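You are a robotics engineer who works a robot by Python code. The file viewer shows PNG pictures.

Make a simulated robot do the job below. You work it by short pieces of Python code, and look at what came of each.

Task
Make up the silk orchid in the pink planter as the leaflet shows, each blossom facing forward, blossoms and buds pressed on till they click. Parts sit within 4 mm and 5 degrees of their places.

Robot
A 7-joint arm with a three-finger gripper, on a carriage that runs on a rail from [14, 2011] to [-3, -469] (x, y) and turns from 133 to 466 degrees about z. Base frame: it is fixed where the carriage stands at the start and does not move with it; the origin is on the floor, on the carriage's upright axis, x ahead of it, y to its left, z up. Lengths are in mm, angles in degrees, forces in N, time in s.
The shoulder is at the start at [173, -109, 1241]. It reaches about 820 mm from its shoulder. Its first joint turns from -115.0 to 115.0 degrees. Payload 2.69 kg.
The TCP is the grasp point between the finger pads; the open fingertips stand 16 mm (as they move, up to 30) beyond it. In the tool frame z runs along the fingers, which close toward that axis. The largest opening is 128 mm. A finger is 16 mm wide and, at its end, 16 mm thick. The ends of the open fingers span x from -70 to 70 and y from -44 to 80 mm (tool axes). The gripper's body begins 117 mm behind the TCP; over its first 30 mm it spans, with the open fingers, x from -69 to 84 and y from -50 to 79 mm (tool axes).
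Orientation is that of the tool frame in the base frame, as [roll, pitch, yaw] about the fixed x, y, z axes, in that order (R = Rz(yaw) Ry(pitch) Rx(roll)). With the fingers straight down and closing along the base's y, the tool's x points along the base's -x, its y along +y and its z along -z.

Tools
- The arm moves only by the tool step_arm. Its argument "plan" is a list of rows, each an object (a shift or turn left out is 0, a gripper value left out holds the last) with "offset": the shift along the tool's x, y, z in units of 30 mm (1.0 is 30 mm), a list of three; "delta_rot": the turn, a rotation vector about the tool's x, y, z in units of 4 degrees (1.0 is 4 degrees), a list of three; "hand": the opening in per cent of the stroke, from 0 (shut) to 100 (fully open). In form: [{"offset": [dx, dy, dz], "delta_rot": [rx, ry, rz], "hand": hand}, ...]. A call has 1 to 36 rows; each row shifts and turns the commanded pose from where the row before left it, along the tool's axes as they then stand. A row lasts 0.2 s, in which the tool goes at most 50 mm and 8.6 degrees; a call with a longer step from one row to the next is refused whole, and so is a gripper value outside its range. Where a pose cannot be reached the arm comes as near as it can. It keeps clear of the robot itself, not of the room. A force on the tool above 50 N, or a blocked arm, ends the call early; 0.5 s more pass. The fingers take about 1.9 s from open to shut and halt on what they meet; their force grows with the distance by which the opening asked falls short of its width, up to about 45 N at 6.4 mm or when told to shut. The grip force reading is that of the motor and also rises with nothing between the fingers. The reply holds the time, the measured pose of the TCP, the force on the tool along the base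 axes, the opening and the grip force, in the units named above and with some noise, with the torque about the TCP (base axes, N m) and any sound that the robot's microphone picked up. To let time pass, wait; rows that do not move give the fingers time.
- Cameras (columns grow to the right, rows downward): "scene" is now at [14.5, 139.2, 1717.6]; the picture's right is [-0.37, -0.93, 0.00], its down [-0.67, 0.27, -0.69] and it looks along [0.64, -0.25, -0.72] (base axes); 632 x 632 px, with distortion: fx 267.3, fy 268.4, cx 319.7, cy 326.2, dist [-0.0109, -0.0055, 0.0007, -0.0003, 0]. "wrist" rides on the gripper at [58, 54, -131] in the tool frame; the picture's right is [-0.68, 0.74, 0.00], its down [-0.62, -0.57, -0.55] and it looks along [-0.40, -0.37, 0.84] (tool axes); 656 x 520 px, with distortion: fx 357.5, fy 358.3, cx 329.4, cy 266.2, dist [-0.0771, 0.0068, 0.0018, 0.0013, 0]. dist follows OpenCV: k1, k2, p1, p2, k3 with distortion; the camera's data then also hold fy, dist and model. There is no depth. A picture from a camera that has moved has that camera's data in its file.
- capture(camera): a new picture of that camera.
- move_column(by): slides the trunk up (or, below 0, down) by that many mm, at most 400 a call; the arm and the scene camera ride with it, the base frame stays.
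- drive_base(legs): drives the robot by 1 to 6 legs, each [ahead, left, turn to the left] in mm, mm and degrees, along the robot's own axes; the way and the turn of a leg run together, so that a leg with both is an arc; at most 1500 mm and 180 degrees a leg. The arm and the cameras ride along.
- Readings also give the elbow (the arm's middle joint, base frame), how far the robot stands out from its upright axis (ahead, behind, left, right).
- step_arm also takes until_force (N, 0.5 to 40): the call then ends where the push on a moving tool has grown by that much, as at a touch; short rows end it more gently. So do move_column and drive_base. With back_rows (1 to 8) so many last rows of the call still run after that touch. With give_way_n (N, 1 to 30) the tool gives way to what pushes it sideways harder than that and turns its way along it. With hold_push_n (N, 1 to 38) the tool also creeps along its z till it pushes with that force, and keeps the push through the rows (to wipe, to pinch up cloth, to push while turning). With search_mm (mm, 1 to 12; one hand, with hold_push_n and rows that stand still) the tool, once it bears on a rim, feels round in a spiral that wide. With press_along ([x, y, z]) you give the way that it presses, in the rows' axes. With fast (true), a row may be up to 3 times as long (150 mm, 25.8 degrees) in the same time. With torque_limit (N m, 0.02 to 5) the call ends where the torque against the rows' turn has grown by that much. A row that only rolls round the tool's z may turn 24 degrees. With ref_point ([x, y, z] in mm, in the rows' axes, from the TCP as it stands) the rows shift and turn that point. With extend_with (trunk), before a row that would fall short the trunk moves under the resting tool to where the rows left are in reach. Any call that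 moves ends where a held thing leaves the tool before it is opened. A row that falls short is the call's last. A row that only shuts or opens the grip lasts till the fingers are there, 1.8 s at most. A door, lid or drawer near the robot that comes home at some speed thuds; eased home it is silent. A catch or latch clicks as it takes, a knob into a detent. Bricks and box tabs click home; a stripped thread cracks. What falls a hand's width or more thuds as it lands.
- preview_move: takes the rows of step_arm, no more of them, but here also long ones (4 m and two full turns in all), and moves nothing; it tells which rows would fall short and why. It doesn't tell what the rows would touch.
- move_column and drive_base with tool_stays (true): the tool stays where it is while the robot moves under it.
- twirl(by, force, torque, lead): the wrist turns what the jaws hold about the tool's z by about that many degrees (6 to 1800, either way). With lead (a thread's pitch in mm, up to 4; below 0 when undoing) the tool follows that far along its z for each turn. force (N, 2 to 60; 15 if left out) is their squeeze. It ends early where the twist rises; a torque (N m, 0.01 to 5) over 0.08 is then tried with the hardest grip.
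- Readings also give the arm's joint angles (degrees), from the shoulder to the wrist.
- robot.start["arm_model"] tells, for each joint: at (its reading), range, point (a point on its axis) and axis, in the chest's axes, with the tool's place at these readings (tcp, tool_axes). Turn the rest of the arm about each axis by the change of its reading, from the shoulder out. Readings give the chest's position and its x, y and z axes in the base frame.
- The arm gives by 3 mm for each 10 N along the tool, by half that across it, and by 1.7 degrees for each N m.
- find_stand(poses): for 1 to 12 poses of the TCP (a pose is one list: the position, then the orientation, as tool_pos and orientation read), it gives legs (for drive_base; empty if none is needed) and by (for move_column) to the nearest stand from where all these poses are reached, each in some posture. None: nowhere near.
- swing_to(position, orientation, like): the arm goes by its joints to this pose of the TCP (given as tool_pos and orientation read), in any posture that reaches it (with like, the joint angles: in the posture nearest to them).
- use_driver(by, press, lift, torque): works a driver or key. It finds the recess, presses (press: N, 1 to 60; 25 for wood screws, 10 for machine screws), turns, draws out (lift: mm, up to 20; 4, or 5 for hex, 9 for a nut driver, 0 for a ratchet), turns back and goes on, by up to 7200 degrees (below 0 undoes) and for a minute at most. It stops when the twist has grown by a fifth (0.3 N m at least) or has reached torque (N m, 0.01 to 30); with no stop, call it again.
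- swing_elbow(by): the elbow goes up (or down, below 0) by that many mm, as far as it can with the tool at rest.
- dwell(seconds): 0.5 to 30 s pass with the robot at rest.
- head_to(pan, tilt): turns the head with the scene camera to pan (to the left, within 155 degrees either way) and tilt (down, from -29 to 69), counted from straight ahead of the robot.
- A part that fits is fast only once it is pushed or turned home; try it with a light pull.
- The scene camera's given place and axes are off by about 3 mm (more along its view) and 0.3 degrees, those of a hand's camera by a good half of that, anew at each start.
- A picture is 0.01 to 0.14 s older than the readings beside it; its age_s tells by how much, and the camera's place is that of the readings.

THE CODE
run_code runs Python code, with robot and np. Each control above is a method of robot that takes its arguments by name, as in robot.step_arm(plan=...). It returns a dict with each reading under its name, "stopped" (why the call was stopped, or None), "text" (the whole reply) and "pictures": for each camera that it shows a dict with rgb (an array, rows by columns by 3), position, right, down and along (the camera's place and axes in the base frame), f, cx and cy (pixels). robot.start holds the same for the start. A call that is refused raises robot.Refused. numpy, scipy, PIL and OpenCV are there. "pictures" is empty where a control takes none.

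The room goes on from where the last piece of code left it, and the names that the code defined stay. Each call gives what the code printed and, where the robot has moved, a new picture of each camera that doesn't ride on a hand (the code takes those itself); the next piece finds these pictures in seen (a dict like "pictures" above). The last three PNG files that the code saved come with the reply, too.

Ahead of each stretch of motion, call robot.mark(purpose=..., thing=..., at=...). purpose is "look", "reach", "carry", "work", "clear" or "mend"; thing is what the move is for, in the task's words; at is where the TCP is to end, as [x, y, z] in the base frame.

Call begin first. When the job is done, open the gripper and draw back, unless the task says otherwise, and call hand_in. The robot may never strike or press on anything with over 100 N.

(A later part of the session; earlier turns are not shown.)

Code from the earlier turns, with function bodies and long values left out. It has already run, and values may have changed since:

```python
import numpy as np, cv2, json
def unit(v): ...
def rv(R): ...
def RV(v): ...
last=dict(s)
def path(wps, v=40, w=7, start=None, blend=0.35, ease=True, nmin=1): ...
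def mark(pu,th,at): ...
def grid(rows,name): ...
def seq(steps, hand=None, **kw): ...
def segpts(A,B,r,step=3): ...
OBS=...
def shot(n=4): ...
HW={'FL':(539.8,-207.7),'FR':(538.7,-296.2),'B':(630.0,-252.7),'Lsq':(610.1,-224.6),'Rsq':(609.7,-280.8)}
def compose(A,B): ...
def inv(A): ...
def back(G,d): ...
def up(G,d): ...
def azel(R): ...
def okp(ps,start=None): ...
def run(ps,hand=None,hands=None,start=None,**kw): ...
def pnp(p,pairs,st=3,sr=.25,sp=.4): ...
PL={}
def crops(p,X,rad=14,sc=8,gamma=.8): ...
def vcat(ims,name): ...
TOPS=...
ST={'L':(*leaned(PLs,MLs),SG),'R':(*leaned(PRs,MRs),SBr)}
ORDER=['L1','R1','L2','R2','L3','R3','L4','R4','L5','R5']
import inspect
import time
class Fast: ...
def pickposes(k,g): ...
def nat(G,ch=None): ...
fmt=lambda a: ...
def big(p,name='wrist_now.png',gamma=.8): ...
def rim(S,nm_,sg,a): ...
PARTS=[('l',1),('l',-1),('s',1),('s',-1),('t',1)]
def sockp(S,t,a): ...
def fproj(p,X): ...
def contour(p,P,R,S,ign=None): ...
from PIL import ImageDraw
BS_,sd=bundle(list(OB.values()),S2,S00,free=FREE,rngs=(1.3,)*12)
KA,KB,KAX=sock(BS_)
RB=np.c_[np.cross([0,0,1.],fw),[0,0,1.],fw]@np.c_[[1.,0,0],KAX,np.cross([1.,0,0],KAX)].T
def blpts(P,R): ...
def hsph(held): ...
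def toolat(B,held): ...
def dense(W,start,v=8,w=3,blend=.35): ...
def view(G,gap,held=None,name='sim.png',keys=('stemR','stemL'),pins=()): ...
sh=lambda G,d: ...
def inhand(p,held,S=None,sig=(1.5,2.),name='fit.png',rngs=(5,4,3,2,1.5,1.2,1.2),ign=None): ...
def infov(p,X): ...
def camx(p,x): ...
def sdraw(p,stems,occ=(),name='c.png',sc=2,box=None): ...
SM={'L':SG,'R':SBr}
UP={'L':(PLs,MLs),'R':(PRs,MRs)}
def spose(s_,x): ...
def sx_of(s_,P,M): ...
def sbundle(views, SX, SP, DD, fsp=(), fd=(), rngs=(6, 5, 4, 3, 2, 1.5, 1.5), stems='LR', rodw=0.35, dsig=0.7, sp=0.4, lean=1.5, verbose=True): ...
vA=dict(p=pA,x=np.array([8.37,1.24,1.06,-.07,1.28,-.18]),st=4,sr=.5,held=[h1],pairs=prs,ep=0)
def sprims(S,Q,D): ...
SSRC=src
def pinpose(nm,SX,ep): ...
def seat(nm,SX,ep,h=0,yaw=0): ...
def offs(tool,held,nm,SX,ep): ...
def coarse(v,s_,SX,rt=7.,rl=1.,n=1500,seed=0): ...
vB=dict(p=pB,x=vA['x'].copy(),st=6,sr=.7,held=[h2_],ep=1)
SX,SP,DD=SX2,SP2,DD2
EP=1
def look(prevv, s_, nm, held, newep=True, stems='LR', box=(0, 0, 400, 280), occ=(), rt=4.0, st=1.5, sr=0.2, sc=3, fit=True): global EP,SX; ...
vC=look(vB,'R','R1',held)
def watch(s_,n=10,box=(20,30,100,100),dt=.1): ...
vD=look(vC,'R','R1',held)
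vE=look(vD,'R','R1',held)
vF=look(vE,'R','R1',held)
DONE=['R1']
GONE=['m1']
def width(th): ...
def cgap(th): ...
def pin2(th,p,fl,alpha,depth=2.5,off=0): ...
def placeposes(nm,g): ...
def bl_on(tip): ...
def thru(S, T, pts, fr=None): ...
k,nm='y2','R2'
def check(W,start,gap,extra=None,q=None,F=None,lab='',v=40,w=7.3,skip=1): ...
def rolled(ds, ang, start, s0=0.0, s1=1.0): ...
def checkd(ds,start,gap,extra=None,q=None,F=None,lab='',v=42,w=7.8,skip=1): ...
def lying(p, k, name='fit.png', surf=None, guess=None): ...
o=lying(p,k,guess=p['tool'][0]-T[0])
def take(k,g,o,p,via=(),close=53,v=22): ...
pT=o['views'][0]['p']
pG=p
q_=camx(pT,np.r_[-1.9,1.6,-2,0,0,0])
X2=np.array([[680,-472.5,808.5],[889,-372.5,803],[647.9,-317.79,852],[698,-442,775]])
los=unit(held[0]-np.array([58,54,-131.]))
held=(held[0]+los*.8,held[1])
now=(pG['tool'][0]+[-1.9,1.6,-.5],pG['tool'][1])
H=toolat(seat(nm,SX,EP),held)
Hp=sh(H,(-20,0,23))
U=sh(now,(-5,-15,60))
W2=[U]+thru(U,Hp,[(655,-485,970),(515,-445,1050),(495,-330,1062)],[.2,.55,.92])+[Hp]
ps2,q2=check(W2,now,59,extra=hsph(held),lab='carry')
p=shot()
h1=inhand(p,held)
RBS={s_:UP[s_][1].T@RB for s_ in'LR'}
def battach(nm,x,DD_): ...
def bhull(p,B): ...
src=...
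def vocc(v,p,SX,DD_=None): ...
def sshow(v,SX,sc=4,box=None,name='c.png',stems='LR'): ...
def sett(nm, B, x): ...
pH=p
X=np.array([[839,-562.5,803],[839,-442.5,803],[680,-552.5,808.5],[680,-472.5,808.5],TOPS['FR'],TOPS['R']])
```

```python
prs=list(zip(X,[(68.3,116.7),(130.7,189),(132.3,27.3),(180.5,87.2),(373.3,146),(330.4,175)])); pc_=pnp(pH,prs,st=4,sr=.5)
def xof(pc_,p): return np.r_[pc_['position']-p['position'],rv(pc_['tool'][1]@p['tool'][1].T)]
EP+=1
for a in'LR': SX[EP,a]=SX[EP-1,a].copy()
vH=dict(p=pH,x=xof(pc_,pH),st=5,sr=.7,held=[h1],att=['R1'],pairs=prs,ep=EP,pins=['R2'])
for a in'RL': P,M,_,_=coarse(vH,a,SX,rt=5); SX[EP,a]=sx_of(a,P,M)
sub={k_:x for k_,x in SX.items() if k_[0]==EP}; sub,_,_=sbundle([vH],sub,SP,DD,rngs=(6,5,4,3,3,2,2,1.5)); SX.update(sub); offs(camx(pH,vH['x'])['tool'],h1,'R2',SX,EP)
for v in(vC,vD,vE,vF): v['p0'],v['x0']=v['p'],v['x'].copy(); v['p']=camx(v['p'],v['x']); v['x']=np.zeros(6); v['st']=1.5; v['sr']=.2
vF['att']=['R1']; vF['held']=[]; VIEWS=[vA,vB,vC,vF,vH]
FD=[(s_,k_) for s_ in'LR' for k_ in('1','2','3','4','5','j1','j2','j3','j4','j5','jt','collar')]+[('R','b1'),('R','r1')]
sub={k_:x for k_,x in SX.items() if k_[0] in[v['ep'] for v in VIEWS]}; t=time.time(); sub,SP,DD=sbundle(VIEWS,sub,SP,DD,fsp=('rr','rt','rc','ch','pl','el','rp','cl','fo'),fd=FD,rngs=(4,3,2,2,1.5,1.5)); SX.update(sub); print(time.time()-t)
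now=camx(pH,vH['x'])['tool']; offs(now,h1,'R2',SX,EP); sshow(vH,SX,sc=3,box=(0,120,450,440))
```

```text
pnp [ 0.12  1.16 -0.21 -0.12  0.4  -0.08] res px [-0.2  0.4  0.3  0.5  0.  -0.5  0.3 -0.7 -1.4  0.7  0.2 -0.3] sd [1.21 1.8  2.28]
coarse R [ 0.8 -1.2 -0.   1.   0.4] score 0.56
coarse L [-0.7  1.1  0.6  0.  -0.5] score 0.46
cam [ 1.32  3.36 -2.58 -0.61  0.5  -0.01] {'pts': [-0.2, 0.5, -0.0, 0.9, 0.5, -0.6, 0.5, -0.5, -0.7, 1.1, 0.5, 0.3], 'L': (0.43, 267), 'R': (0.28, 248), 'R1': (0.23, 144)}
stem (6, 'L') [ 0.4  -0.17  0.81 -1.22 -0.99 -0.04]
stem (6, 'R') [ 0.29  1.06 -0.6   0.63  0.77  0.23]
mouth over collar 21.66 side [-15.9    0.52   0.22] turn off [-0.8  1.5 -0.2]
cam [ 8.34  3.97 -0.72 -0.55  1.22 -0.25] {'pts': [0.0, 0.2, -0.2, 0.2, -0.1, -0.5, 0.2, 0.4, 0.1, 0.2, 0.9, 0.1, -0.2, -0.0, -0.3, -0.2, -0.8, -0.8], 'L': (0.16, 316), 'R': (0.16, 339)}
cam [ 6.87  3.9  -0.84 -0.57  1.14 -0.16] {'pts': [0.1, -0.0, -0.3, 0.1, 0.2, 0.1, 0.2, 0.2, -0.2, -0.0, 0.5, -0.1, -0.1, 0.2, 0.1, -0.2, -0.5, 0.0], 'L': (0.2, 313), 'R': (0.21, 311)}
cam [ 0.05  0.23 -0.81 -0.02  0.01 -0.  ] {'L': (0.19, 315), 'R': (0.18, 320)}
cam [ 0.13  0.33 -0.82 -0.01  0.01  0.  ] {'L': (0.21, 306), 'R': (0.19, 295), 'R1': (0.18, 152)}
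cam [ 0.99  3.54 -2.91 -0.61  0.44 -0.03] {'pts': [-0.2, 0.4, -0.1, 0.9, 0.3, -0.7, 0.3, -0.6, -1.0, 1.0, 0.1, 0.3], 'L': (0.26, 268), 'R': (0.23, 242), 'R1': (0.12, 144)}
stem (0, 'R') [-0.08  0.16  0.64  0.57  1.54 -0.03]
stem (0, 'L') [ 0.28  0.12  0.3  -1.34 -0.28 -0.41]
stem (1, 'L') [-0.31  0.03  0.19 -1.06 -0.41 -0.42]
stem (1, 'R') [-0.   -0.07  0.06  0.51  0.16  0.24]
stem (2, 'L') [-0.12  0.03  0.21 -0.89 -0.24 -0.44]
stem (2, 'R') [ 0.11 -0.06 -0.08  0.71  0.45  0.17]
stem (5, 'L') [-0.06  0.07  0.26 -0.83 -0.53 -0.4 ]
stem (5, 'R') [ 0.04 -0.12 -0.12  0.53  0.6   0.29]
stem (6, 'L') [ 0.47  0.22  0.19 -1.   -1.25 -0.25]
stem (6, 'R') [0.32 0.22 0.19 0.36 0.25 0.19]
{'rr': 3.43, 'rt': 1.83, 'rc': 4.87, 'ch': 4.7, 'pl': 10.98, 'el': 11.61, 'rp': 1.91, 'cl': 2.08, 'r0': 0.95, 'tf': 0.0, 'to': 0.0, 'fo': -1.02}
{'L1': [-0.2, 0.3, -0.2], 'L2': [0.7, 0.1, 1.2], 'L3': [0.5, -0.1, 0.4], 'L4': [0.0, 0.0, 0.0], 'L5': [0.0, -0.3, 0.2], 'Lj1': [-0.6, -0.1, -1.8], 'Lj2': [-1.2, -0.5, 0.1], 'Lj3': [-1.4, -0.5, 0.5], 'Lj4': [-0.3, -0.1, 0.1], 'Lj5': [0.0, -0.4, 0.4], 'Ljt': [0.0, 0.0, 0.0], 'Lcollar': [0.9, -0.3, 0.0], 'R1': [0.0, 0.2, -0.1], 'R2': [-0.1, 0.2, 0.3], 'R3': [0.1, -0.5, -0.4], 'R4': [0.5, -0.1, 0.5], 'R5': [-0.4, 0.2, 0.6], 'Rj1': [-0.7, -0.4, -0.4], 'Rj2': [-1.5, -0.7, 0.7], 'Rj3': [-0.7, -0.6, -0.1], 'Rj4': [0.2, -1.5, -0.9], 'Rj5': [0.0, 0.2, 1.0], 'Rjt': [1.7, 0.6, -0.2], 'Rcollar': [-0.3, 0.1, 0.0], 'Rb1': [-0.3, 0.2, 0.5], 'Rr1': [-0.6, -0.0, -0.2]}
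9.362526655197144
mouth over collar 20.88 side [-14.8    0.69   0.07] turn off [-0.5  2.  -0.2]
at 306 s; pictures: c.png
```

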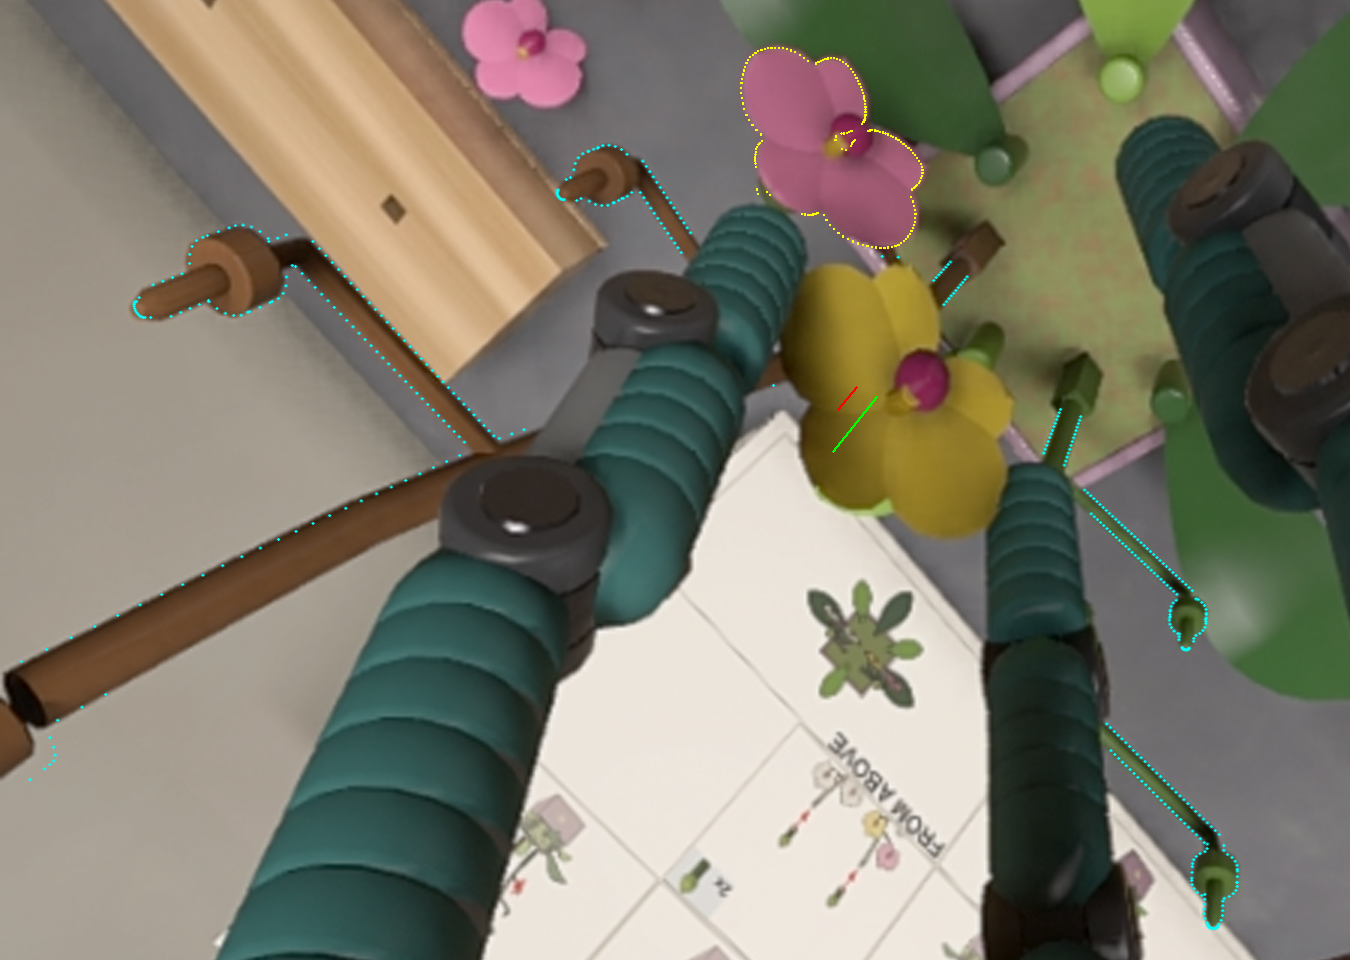

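```python
def look(prevv,nm,held,att,stems='LR',box=(0,0,656,520),rt=4.,st=1.5,sr=.2,sc=2,fit=True,co=True,name='c.png'):
    global EP
    p=shot(); h=inhand(p,held,name=None) if held is not None and fit else held; x0=prevv.get('x0',0)+prevv['x']; v=dict(p=camx(p,x0),x0=x0,x=np.zeros(6),st=st,sr=sr,held=[h] if h is not None else [],att=list(att),ep=EP+1,pins=[nm])
    for a in'LR': SX[EP+1,a]=SX[EP,a].copy()
    EP+=1
    if co: P,M,_,_=coarse(v,nm[0],SX,rt=rt); SX[EP,nm[0]]=sx_of(nm[0],P,M)
    sub={k_:x for k_,x in SX.items() if k_[0]==EP}; sub,_,_=sbundle([v],sub,SP,DD,rngs=(5,4,3,3,2,2,1.5,1.2),stems=stems); SX.update(sub); v['tool']=camx(v['p'],v['x'])['tool']; v['h']=h
    if h is not None and nm[1]!='t': v['m']=offs(v['tool'],h,nm,SX,EP)
    sshow(v,SX,box=box,sc=sc,stems=stems,name=name); return v
def adopt(SX,ep):
    for s_ in'LR':
        P,M=spose(s_,SX[ep,s_]); ST[s_]=(P,M,SM[s_]); OBS['stem'+s_]=np.concatenate([segpts(P+M@a,P+M@b,ra) if n_[:2]!='co' else segpts(P+M@((a+b)/2-[0,0,.2]),P+M@((a+b)/2+[0,0,.2]),5.3) for a,b,ra,rb,n_,_ in sprims(SM[s_],SP,DD[s_])])
    for k_ in ORDER:
        PL[k_]=blpts(*battach(k_,SX[ep,k_[0]],DD))
        if k_ in DONE: OBS[k_]=PL[k_]
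def hover(nm,now,held,h=15.5,gap=None):
    adopt(SX,EP); T=toolat(seat(nm,SX,EP,h),held); F=Fast(list(OBS)); gap=gap or last['finger_gap']
    print('move',(T[0]-now[0]).round(1),F.why(dense([T],now,v=3),gap,extra=hsph(held)),'down',F.why([toolat(seat(nm,SX,EP,h_),held) for h_ in(10,5,0)],gap,n=2))
    return run(path([T],start=now,v=10,w=3),start=now)
held=h1; hover('R2',now,held); vI=look(vH,'R2',held,['R1'],box=(0,120,450,440),sc=3)
```

```text
move [13.7 -1.  -6.6] [(3.2, 'stemR', 'held', 6), (17.0, 'stemL', 'prox210', 5)] down [(10.5, 'stemR', 'mid330', 2), (12.1, 'stemL', 'prox210', 2)]
t 307.3 pos [558.7, -286.7, 1046.8] ori [-171.5, -12.3, -87.8] F [-0.4, 0.5, -0.2] T [0.03, 0.0, -0.01] gap 58.5 gf 22.5 
 q [22.6, -64.6, 39.0, 81.0, -37.5, 73.9, -62.3] chest [-2.4, -465.3, 1203.4]  
  >> joints allow a turn about the tool's z of: [270.0, -110.0]
 cam-err [-1.13 -3.43  3.99] [ 0.37 -0.5   0.34]
in hand: shift [ 0.04  0.11 -0.1 ] turn(blossom axes) [ 0.4   0.17 -0.3 ] rms 0.1 124 0 sd [0.26 0.1  0.39 0.27 0.28 0.21]
coarse R [-0.4 -0.2 -0.1  0.1  0.4] score 0.60
cam [ 0.81 -0.13 -0.76  0.02 -0.04  0.01] {'L': (0.27, 403), 'R': (0.24, 294), 'R1': (0.17, 158)}
stem (7, 'L') [ 0.17 -0.07 -0.19 -1.5  -1.1  -0.08]
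stem (7, 'R') [-0.3   0.09  0.31  0.32  0.31 -0.09]
mouth over collar 15.10 side [ 0.25 -1.33 -0.01] turn off [ 0.2 -0.6  0.4]
at 307 s; pictures: scene, c.png
```

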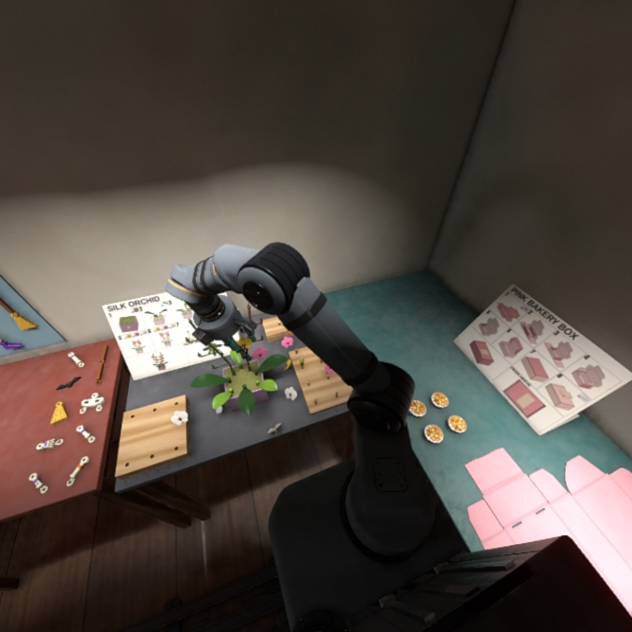

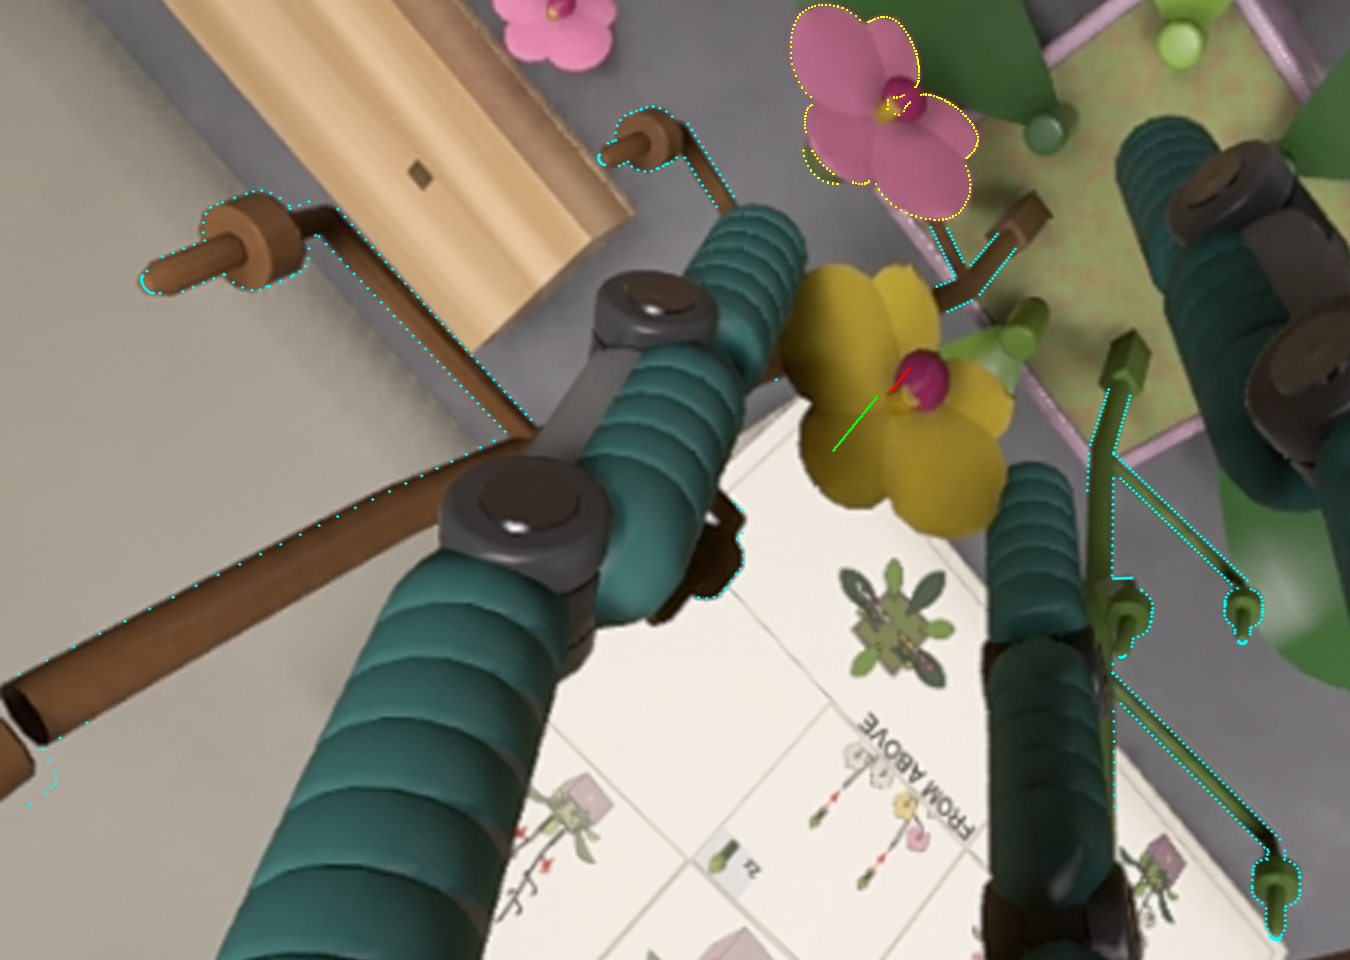

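```python
def press(nm,v,th,f=3.5,bias=(0,0,0),over=3.):
    z=pinpose(nm,SX,EP)[1]; m=v['m']; h=m@z; side=m-z*h-np.array(bias,float); mark('work',th,v['tool'][0]-m); n=int(np.ceil((h-1+over)/2.2))
    r=seq([-side-z*1]+[-z*(h-1+over)/n]*n,until_force=f); return r
r=press('R2',vI,'yellow blossom'); vJ=look(vI,'R2',held,['R1'],box=(0,120,450,440),sc=3)
```

```text
t 309.7 pos [557.3, -286.7, 1030.6] ori [-171.6, -12.3, -87.8] F [-0.8, -0.3, 0.9] T [-0.01, 0.04, 0.0] gap 58.5 gf 22.0 
 q [23.1, -65.3, 40.7, 81.7, -36.8, 71.1, -60.4] chest [-2.6, -465.1, 1203.4] STOP stopped in row 9: the force on the tool changed by as much as was asked; the commanded pose now lies on the row's line, as far along as the tool got
  >> joints allow a turn about the tool's z of: [240.0, -110.0]
  >> heard: snap
  >> stopped in row 9: the force on the tool changed by as much as was asked; the commanded pose now lies on the row's line, as far along as the tool got
in hand: shift [-0.01  0.06  0.02] turn(blossom axes) [-0.16  0.   -0.13] rms 0.11 124 0 sd [0.26 0.1  0.39 0.28 0.3  0.21]
coarse R [-1.2 -2.3 -2.   0.1 -0.2] score 0.57
cam [ 0.23  0.68  0.81  0.14 -0.03  0.07] {'L': (0.25, 326), 'R': (0.28, 240), 'R1': (0.19, 156)}
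stem (8, 'L') [ 0.39  0.08 -0.44 -1.32 -1.34 -0.1 ]
stem (8, 'R') [-0.43 -0.19  0.31  0.47 -0.21 -0.04]
mouth over collar -0.50 side [ 0.19 -0.04  0.  ] turn off [-0.1  0.6  0.3]
at 310 s; pictures: scene, c.png
```

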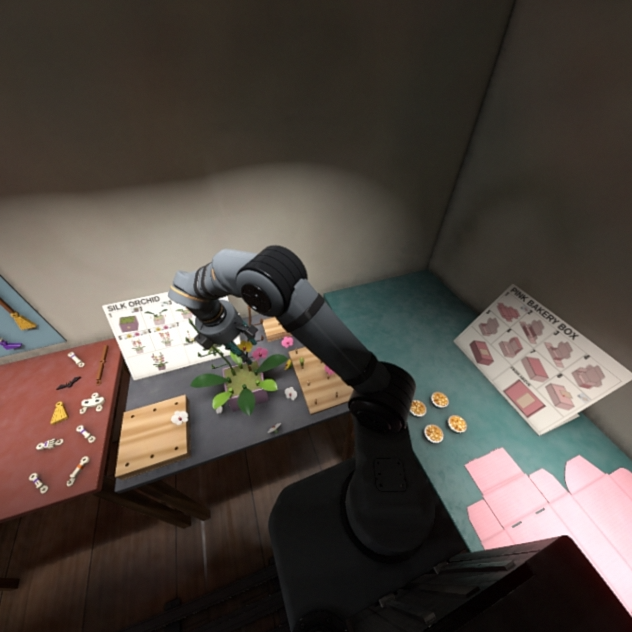

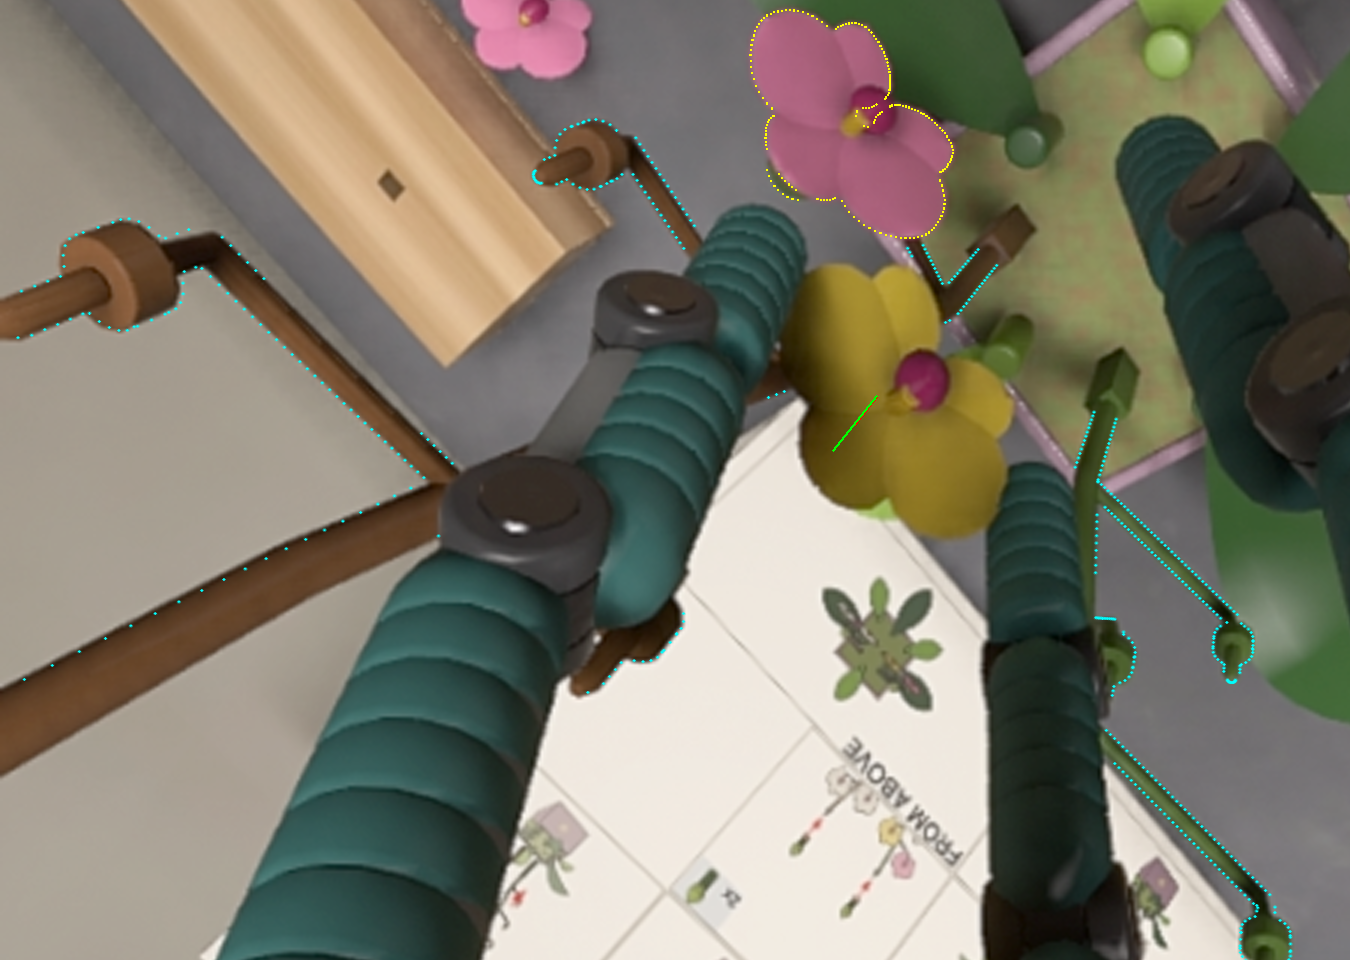

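```python
def seated(nm,v):
    sett(nm,compose(v['tool'],v['h']),SX[v['ep'],nm[0]]); DONE.append(nm); adopt(SX,v['ep']); v['att']=v['att']+[nm]; v['held']=[]
seated('R2',vJ); now=vJ['tool']; VIEWS+=[vI,vJ]
k,nm='w4','L1'; ims=[]; Fp=Fast([a for a in OBS if a!=k])
for th,p_,fl in[(-12,50,-1),(-10,44,-1)]:
  for al in(90,210,330):
    g=pin2(th,p_,fl,al); G,A=pickposes(k,g); H,B,C_=placeposes(nm,g); print(th,p_,al,fmt(nat(G)),fmt(nat(H)),Fp.why(A,68,n=1),Fp.why(B+C_,66,n=2))
    ims.append(view(up(H,16),61,inv(g),keys=('stemR','stemL','R1','R2'),pins=['L1','L2','L3','L4']).resize((437,347)))
grid([ims[:3],ims[3:]],'sim.png')
```

```text
R2 seated off [ 0.04 -0.19 -0.5 ] [-0.6  0.3  0.2]
-12 50 90 [-5, -50, 76, 52, -19, 56, -46] [31, -85, 46, 97, -62, 26, 14] [(5.9, 'leafboard', 'tip90', 0)] [(8.8, 'stemL', 'k1_330', 3), (185.3, 'table', 'tip90', 2)]
-12 50 210 [-5, -50, 76, 52, -19, 56, -166] [31, -85, 46, 97, -62, 26, -106] [(5.9, 'leafboard', 'tip210', 0)] [(8.8, 'stemL', 'k1_90', 3), (185.3, 'table', 'tip210', 2)]
-12 50 330 [-5, -50, 76, 52, -19, 56, 74] [31, -85, 46, 97, -62, 26, 134] [(5.9, 'leafboard', 'tip330', 0)] [(8.8, 'stemL', 'k1_210', 3), (185.3, 'table', 'tip330', 2)]
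-10 44 90 [-4, -55, 75, 56, -27, 52, -35] [30, -88, 48, 99, -80, 32, 31] [(-0.5, 'leafboard', 'tip90', 0)] [(9.7, 'stemL', 'tip330', 4), (153.7, 'table', 'tip90', 0)]
-10 44 210 [-4, -55, 75, 56, -27, 52, -155] [30, -88, 48, 99, -80, 32, -89] [(-0.5, 'leafboard', 'tip210', 0)] [(9.7, 'stemL', 'tip90', 4), (163.6, 'table', 'tip210', 1)]
-10 44 330 [-4, -55, 75, 56, -27, 52, 85] [30, -88, 48, 99, -80, 32, 151] [(-0.5, 'leafboard', 'tip330', 0)] [(9.7, 'stemL', 'tip210', 4), (153.7, 'table', 'tip330', 0)]
at 310 s; pictures: sim.png
```

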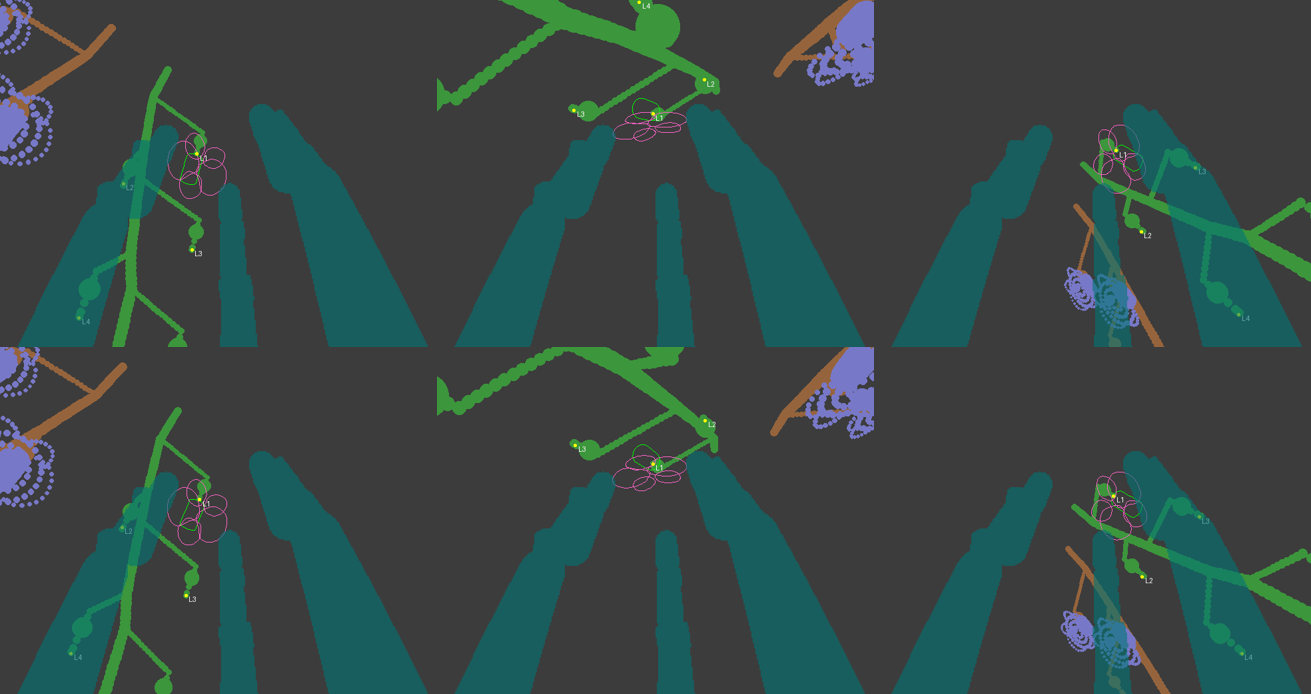

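```python
g=pin2(-12,52,-1,90); G,A=pickposes(k,g); H,B,C_=placeposes(nm,g); T=back(G,48); B1=sh(now,(-36,2,14))
W=[B1]+thru(B1,T,[(478,-190,1035),(490,-60,960)],[.35,.8])+[T]; ps,q1=check(W,now,67,lab='reach'); print(Fp.why(A,68),Fp.why(B+C_,66)); Hp=sh(H,(-20,0,23)); U=sh(G,(0,0,50)); W2=[U]+thru(U,Hp,[(505,-70,960)],[.45])+[Hp]; ps2,q2=check(W2,G,61,extra=hsph(inv(g)),q=q1,F=Fp,lab='carry'); ok=okp(ps+[G]+ps2[1::2]+[Hp,H],now); print(ok)
if ok[0]:
    mark('clear','yellow blossom',B1[0]); seq([{'g':67}],quiet=True); mark('reach','white blossom',G[0]); run(ps,start=now)
    p=shot(); big(p); o=lying(p,k,guess=(p['tool'][0]-T[0])*.5)
```

```text
reach 11 rows; clear [(5.7, 'R2', 'tip210', 0), (18.5, 'stemR', 'mid330', 0), (19.4, 'stemL', 'k2_210', 0), (95.8, 'table', 'tip90', 46)] of 48 
   q end [ -4. -51.  71.  52. -19.  65. -51.   0.] err 0.0 |q5|,|q7| max [37. 58.] q6 65.0 73.0 arm [(93.2, 'stemL', 'j6', 5), (108.6, 'stemR', 'j6', 0)]
[(8.0, 'leafboard', 'tip90', 0), (64.8, 'table', 'tip330', 1)] [(7.7, 'stemL', 'k1_330', 3), (187.6, 'table', 'tip90', 2)]
carry 8 rows; clear [(12.2, 'leafboard', 'held', 0), (19.2, 'stemL', 'held', 30), (68.7, 'table', 'tip330', 1)] of 32 
   q end [  46. -101.   48.   84.  -45.   35.   -9.    0.] err 0.0 |q5|,|q7| max [45. 50.] q6 35.0 64.0 arm [(92.5, 'stemL', 'j6', 0), (148.6, 'leafL', 'j6', 0)]
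(True, 'every row is in reach')
t 313.0 pos [506.6, -30.2, 891.8] ori [-176.9, 1.2, -90.2] F [0.0, 0.0, 0.4] T [0.01, -0.03, -0.02] gap 67.3 gf 0.1 
 q [-4.1, -50.6, 70.3, 52.2, -19.7, 64.3, -49.8] chest [-3.4, -465.2, 1203.5]  
  >> joints allow a turn about the tool's z of: [220.0, -120.0]
 cam-err [ 1.97 -1.49  4.18] [ 0.17 -0.64 -0.1 ]
w4 seen P [527.33 -31.09 825.2 ] az -179.6 el 34.9 roll 9.0 | map P [527.69 -29.63 821.99] az -179.4 el 35.6 roll 8.6 | offset [ 0.4  1.5 -3.2] rms 0.11 165 0 sd [0.2  0.15 0.46]
at 313 s; pictures: scene, wrist_now.png, fit.png
```

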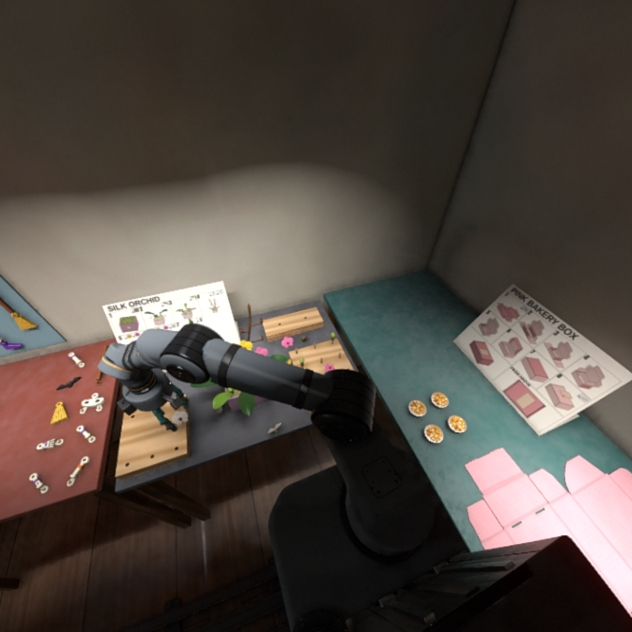

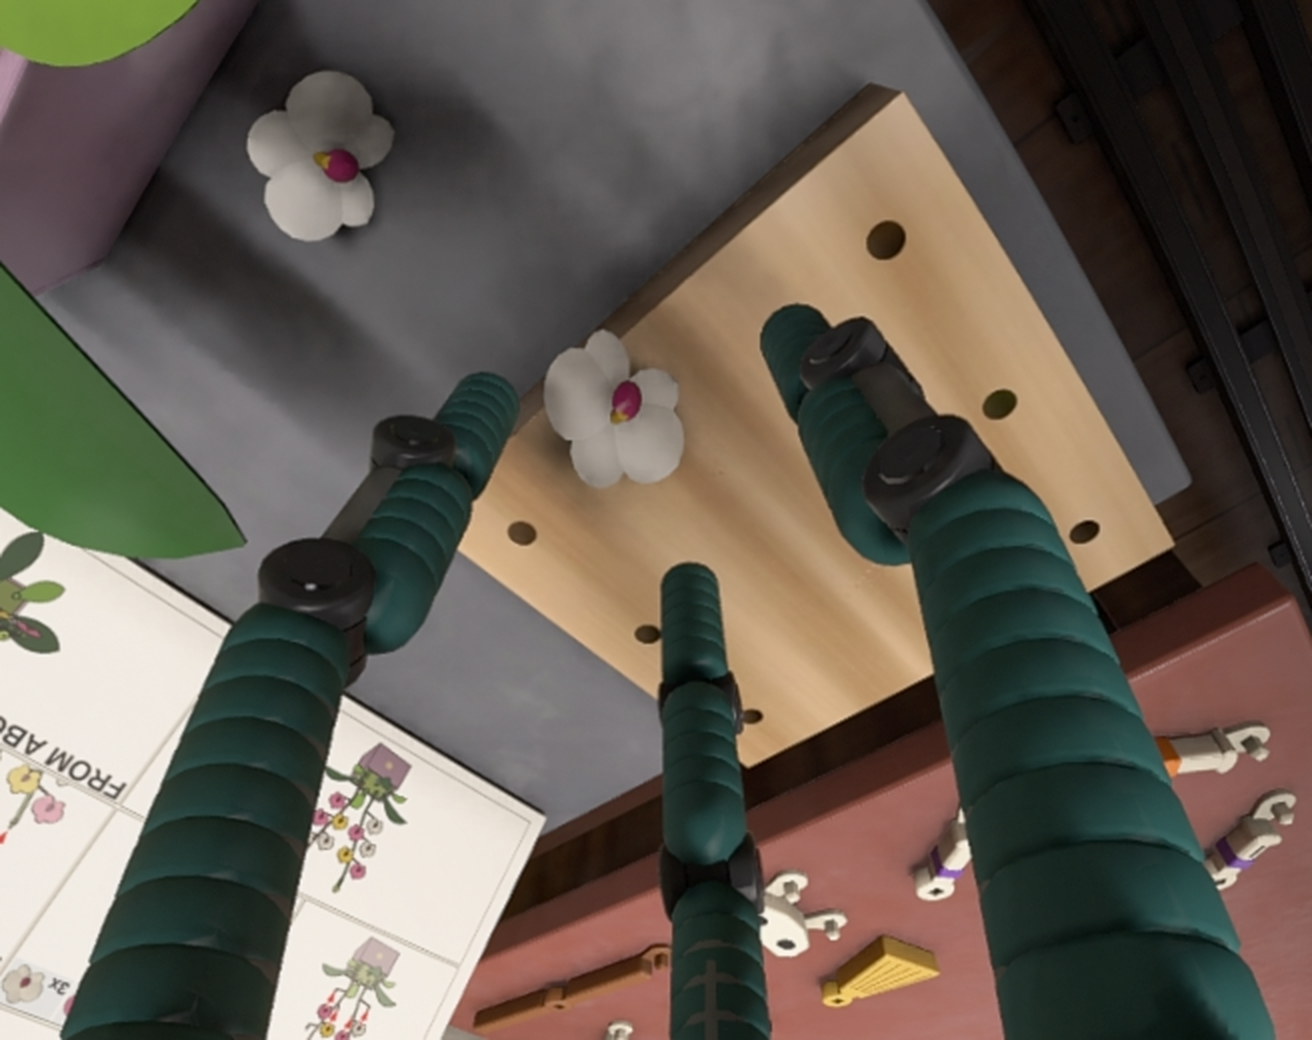

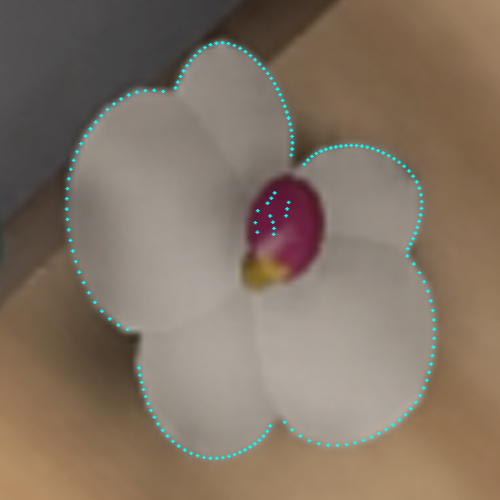

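```python
pW=p; oW=o; held,p=take(k,g,o,p); pG=p
```

```text
way in [(7.2, 'leafboard', 'tip90', 13), (63.1, 'table', 'tip330', 9)] blossom [(2.8, 'w4', 'tip330', 17)]
t 315.4 pos [506.2, -31.3, 843.9] ori [-176.9, 1.3, -90.3] F [1.0, 0.1, -0.5] T [0.0, -0.02, 0.01] gap 67.3 gf 0.1 
 q [-5.1, -49.4, 76.6, 50.1, -18.2, 58.9, -48.1] chest [-3.2, -465.2, 1203.5]  
  >> joints allow a turn about the tool's z of: [220.0, -120.0]
 cam-err [ 0.12 -1.4   2.26] [ 0.59  0.02 -0.02]
t 320.6 pos [506.5, -31.4, 844.4] ori [-177.0, 1.1, -90.3] F [-0.6, -0.1, 0.0] T [-0.02, -0.02, 0.03] gap 58.3 gf 22.5 
 q [-5.4, -49.1, 76.6, 50.1, -18.4, 59.2, -48.3] chest [-3.3, -465.2, 1203.5]  
  >> mean force: [0.04, -0.14, -0.15]
  >> joints allow a turn about the tool's z of: [220.0, -120.0]
in hand: shift [0.09 0.61 1.57] turn(blossom axes) [1.04 1.35 3.44] rms 0.12 140 0 sd [0.2  0.15 0.34 0.41 0.36 0.22]
at 321 s; pictures: scene, fit.png, wrist_now.png
```

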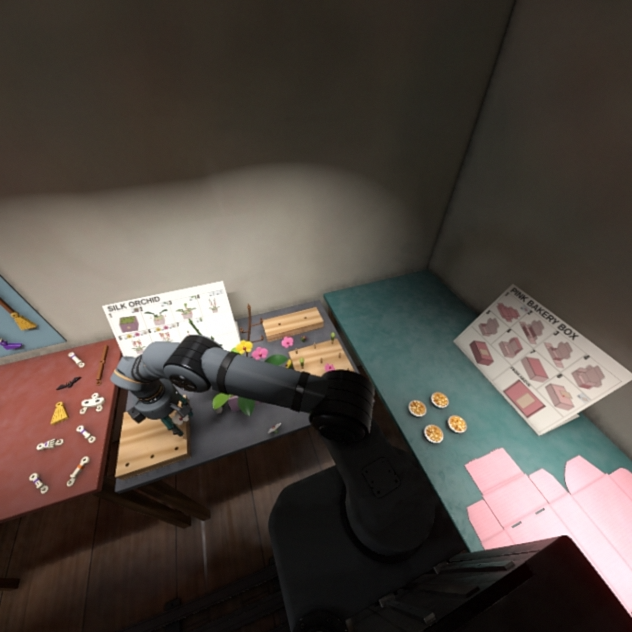

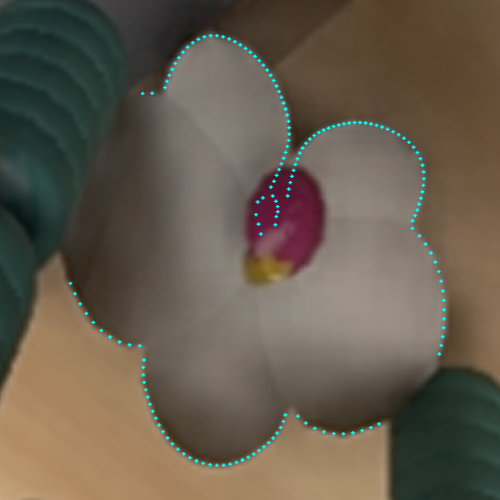

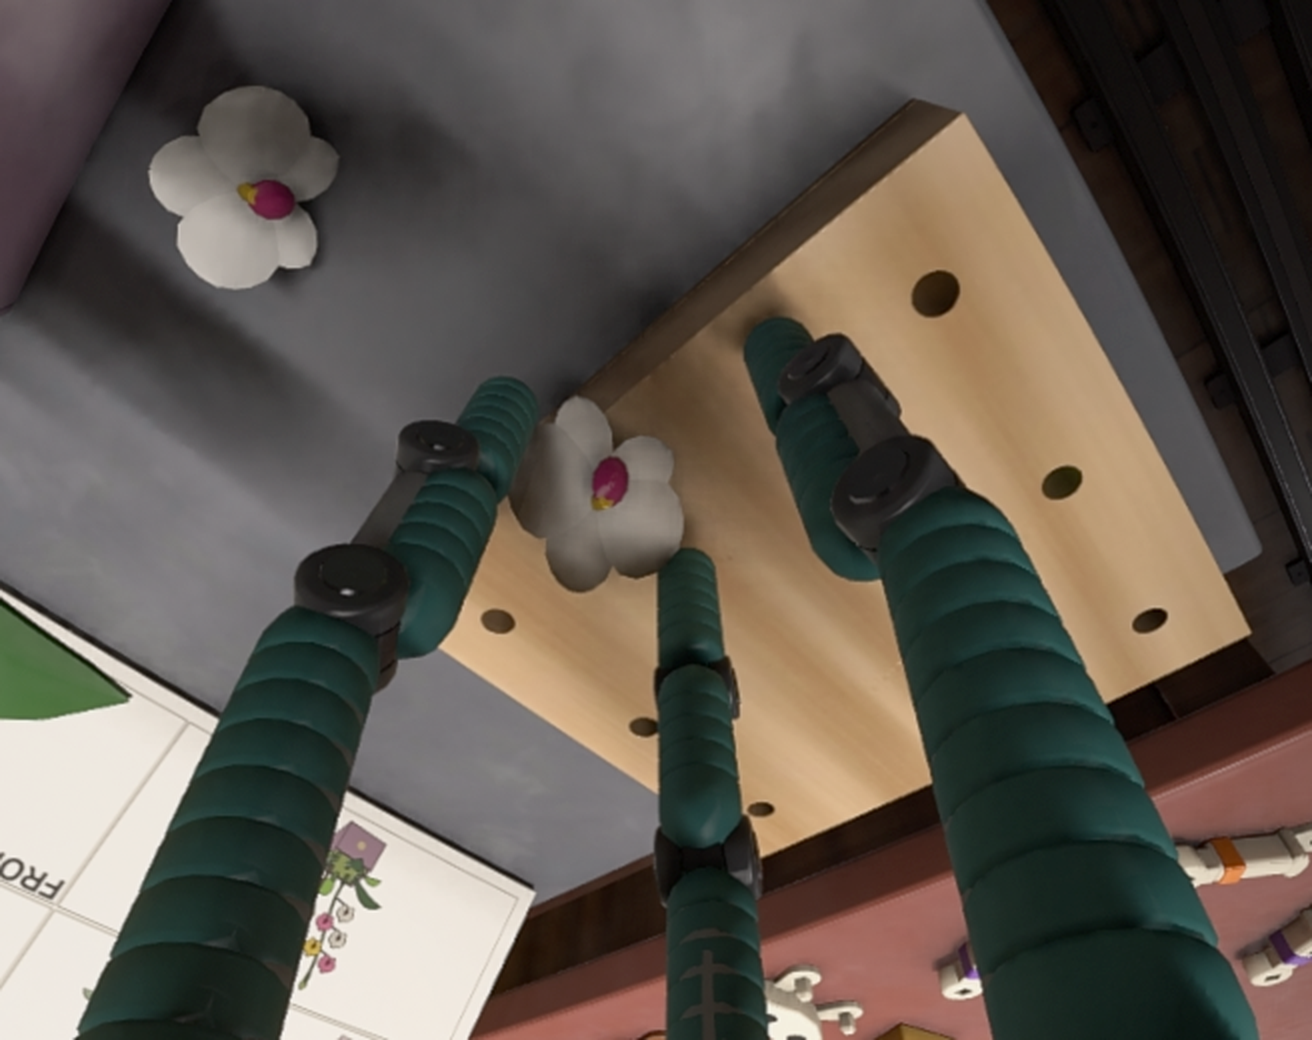

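```python
OBS.pop('w4'); GONE.append('w4'); now=(pG['tool'][0]+[.4,1.5,-2],pG['tool'][1]); H=toolat(seat(nm,SX,EP),held); print(azel(H[1]),Fast(list(OBS)).why([up(H,h) for h in(0,8,16)],60))
Hp=sh(H,(-22,0,24)); U=sh(now,(0,0,50)); W2=[U]+thru(U,Hp,[(500,-75,965)],[.45])+[Hp]; ps2,q2=check(W2,now,59,extra=hsph(held),lab='carry')
mark('carry','white blossom',H[0]); run(ps2,start=now); p=shot(); big(p); h1=inhand(p,held); pH=p
```

```text
(np.float64(-158.6), np.float64(62.1)) [(6.3, 'stemL', 'k1_210', 2)]
carry 8 rows; clear [(11.8, 'leafboard', 'held', 0), (21.3, 'stemL', 'held', 30), (70.1, 'table', 'tip330', 1)] of 32 
   q end [  46. -101.   47.   86.  -43.   32.   -6.    0.] err 0.0 |q5|,|q7| max [43. 49.] q6 32.0 63.0 arm [(92.6, 'stemL', 'j6', 0), (149.9, 'leafL', 'j6', 0)]
t 322.7 pos [528.4, -169.6, 996.2] ori [-155.5, 13.4, -95.6] F [0.0, 0.2, -0.3] T [0.0, 0.0, -0.02] gap 58.0 gf 22.4 
 q [45.5, -100.5, 46.6, 86.0, -42.4, 32.7, -6.0] chest [-2.3, -466.3, 1203.9]  
  >> joints allow a turn about the tool's z of: [210.0, -270.0]
 cam-err [-2.58  3.53  2.47] [0.04 0.31 0.08]
in hand: shift [-0.14 -0.2   0.2 ] turn(blossom axes) [-0.38 -0.61  0.12] rms 0.31 139 0 sd [0.42 0.2  0.28 0.5  0.47 0.27]
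at 323 s; pictures: scene, wrist_now.png, fit.png
```

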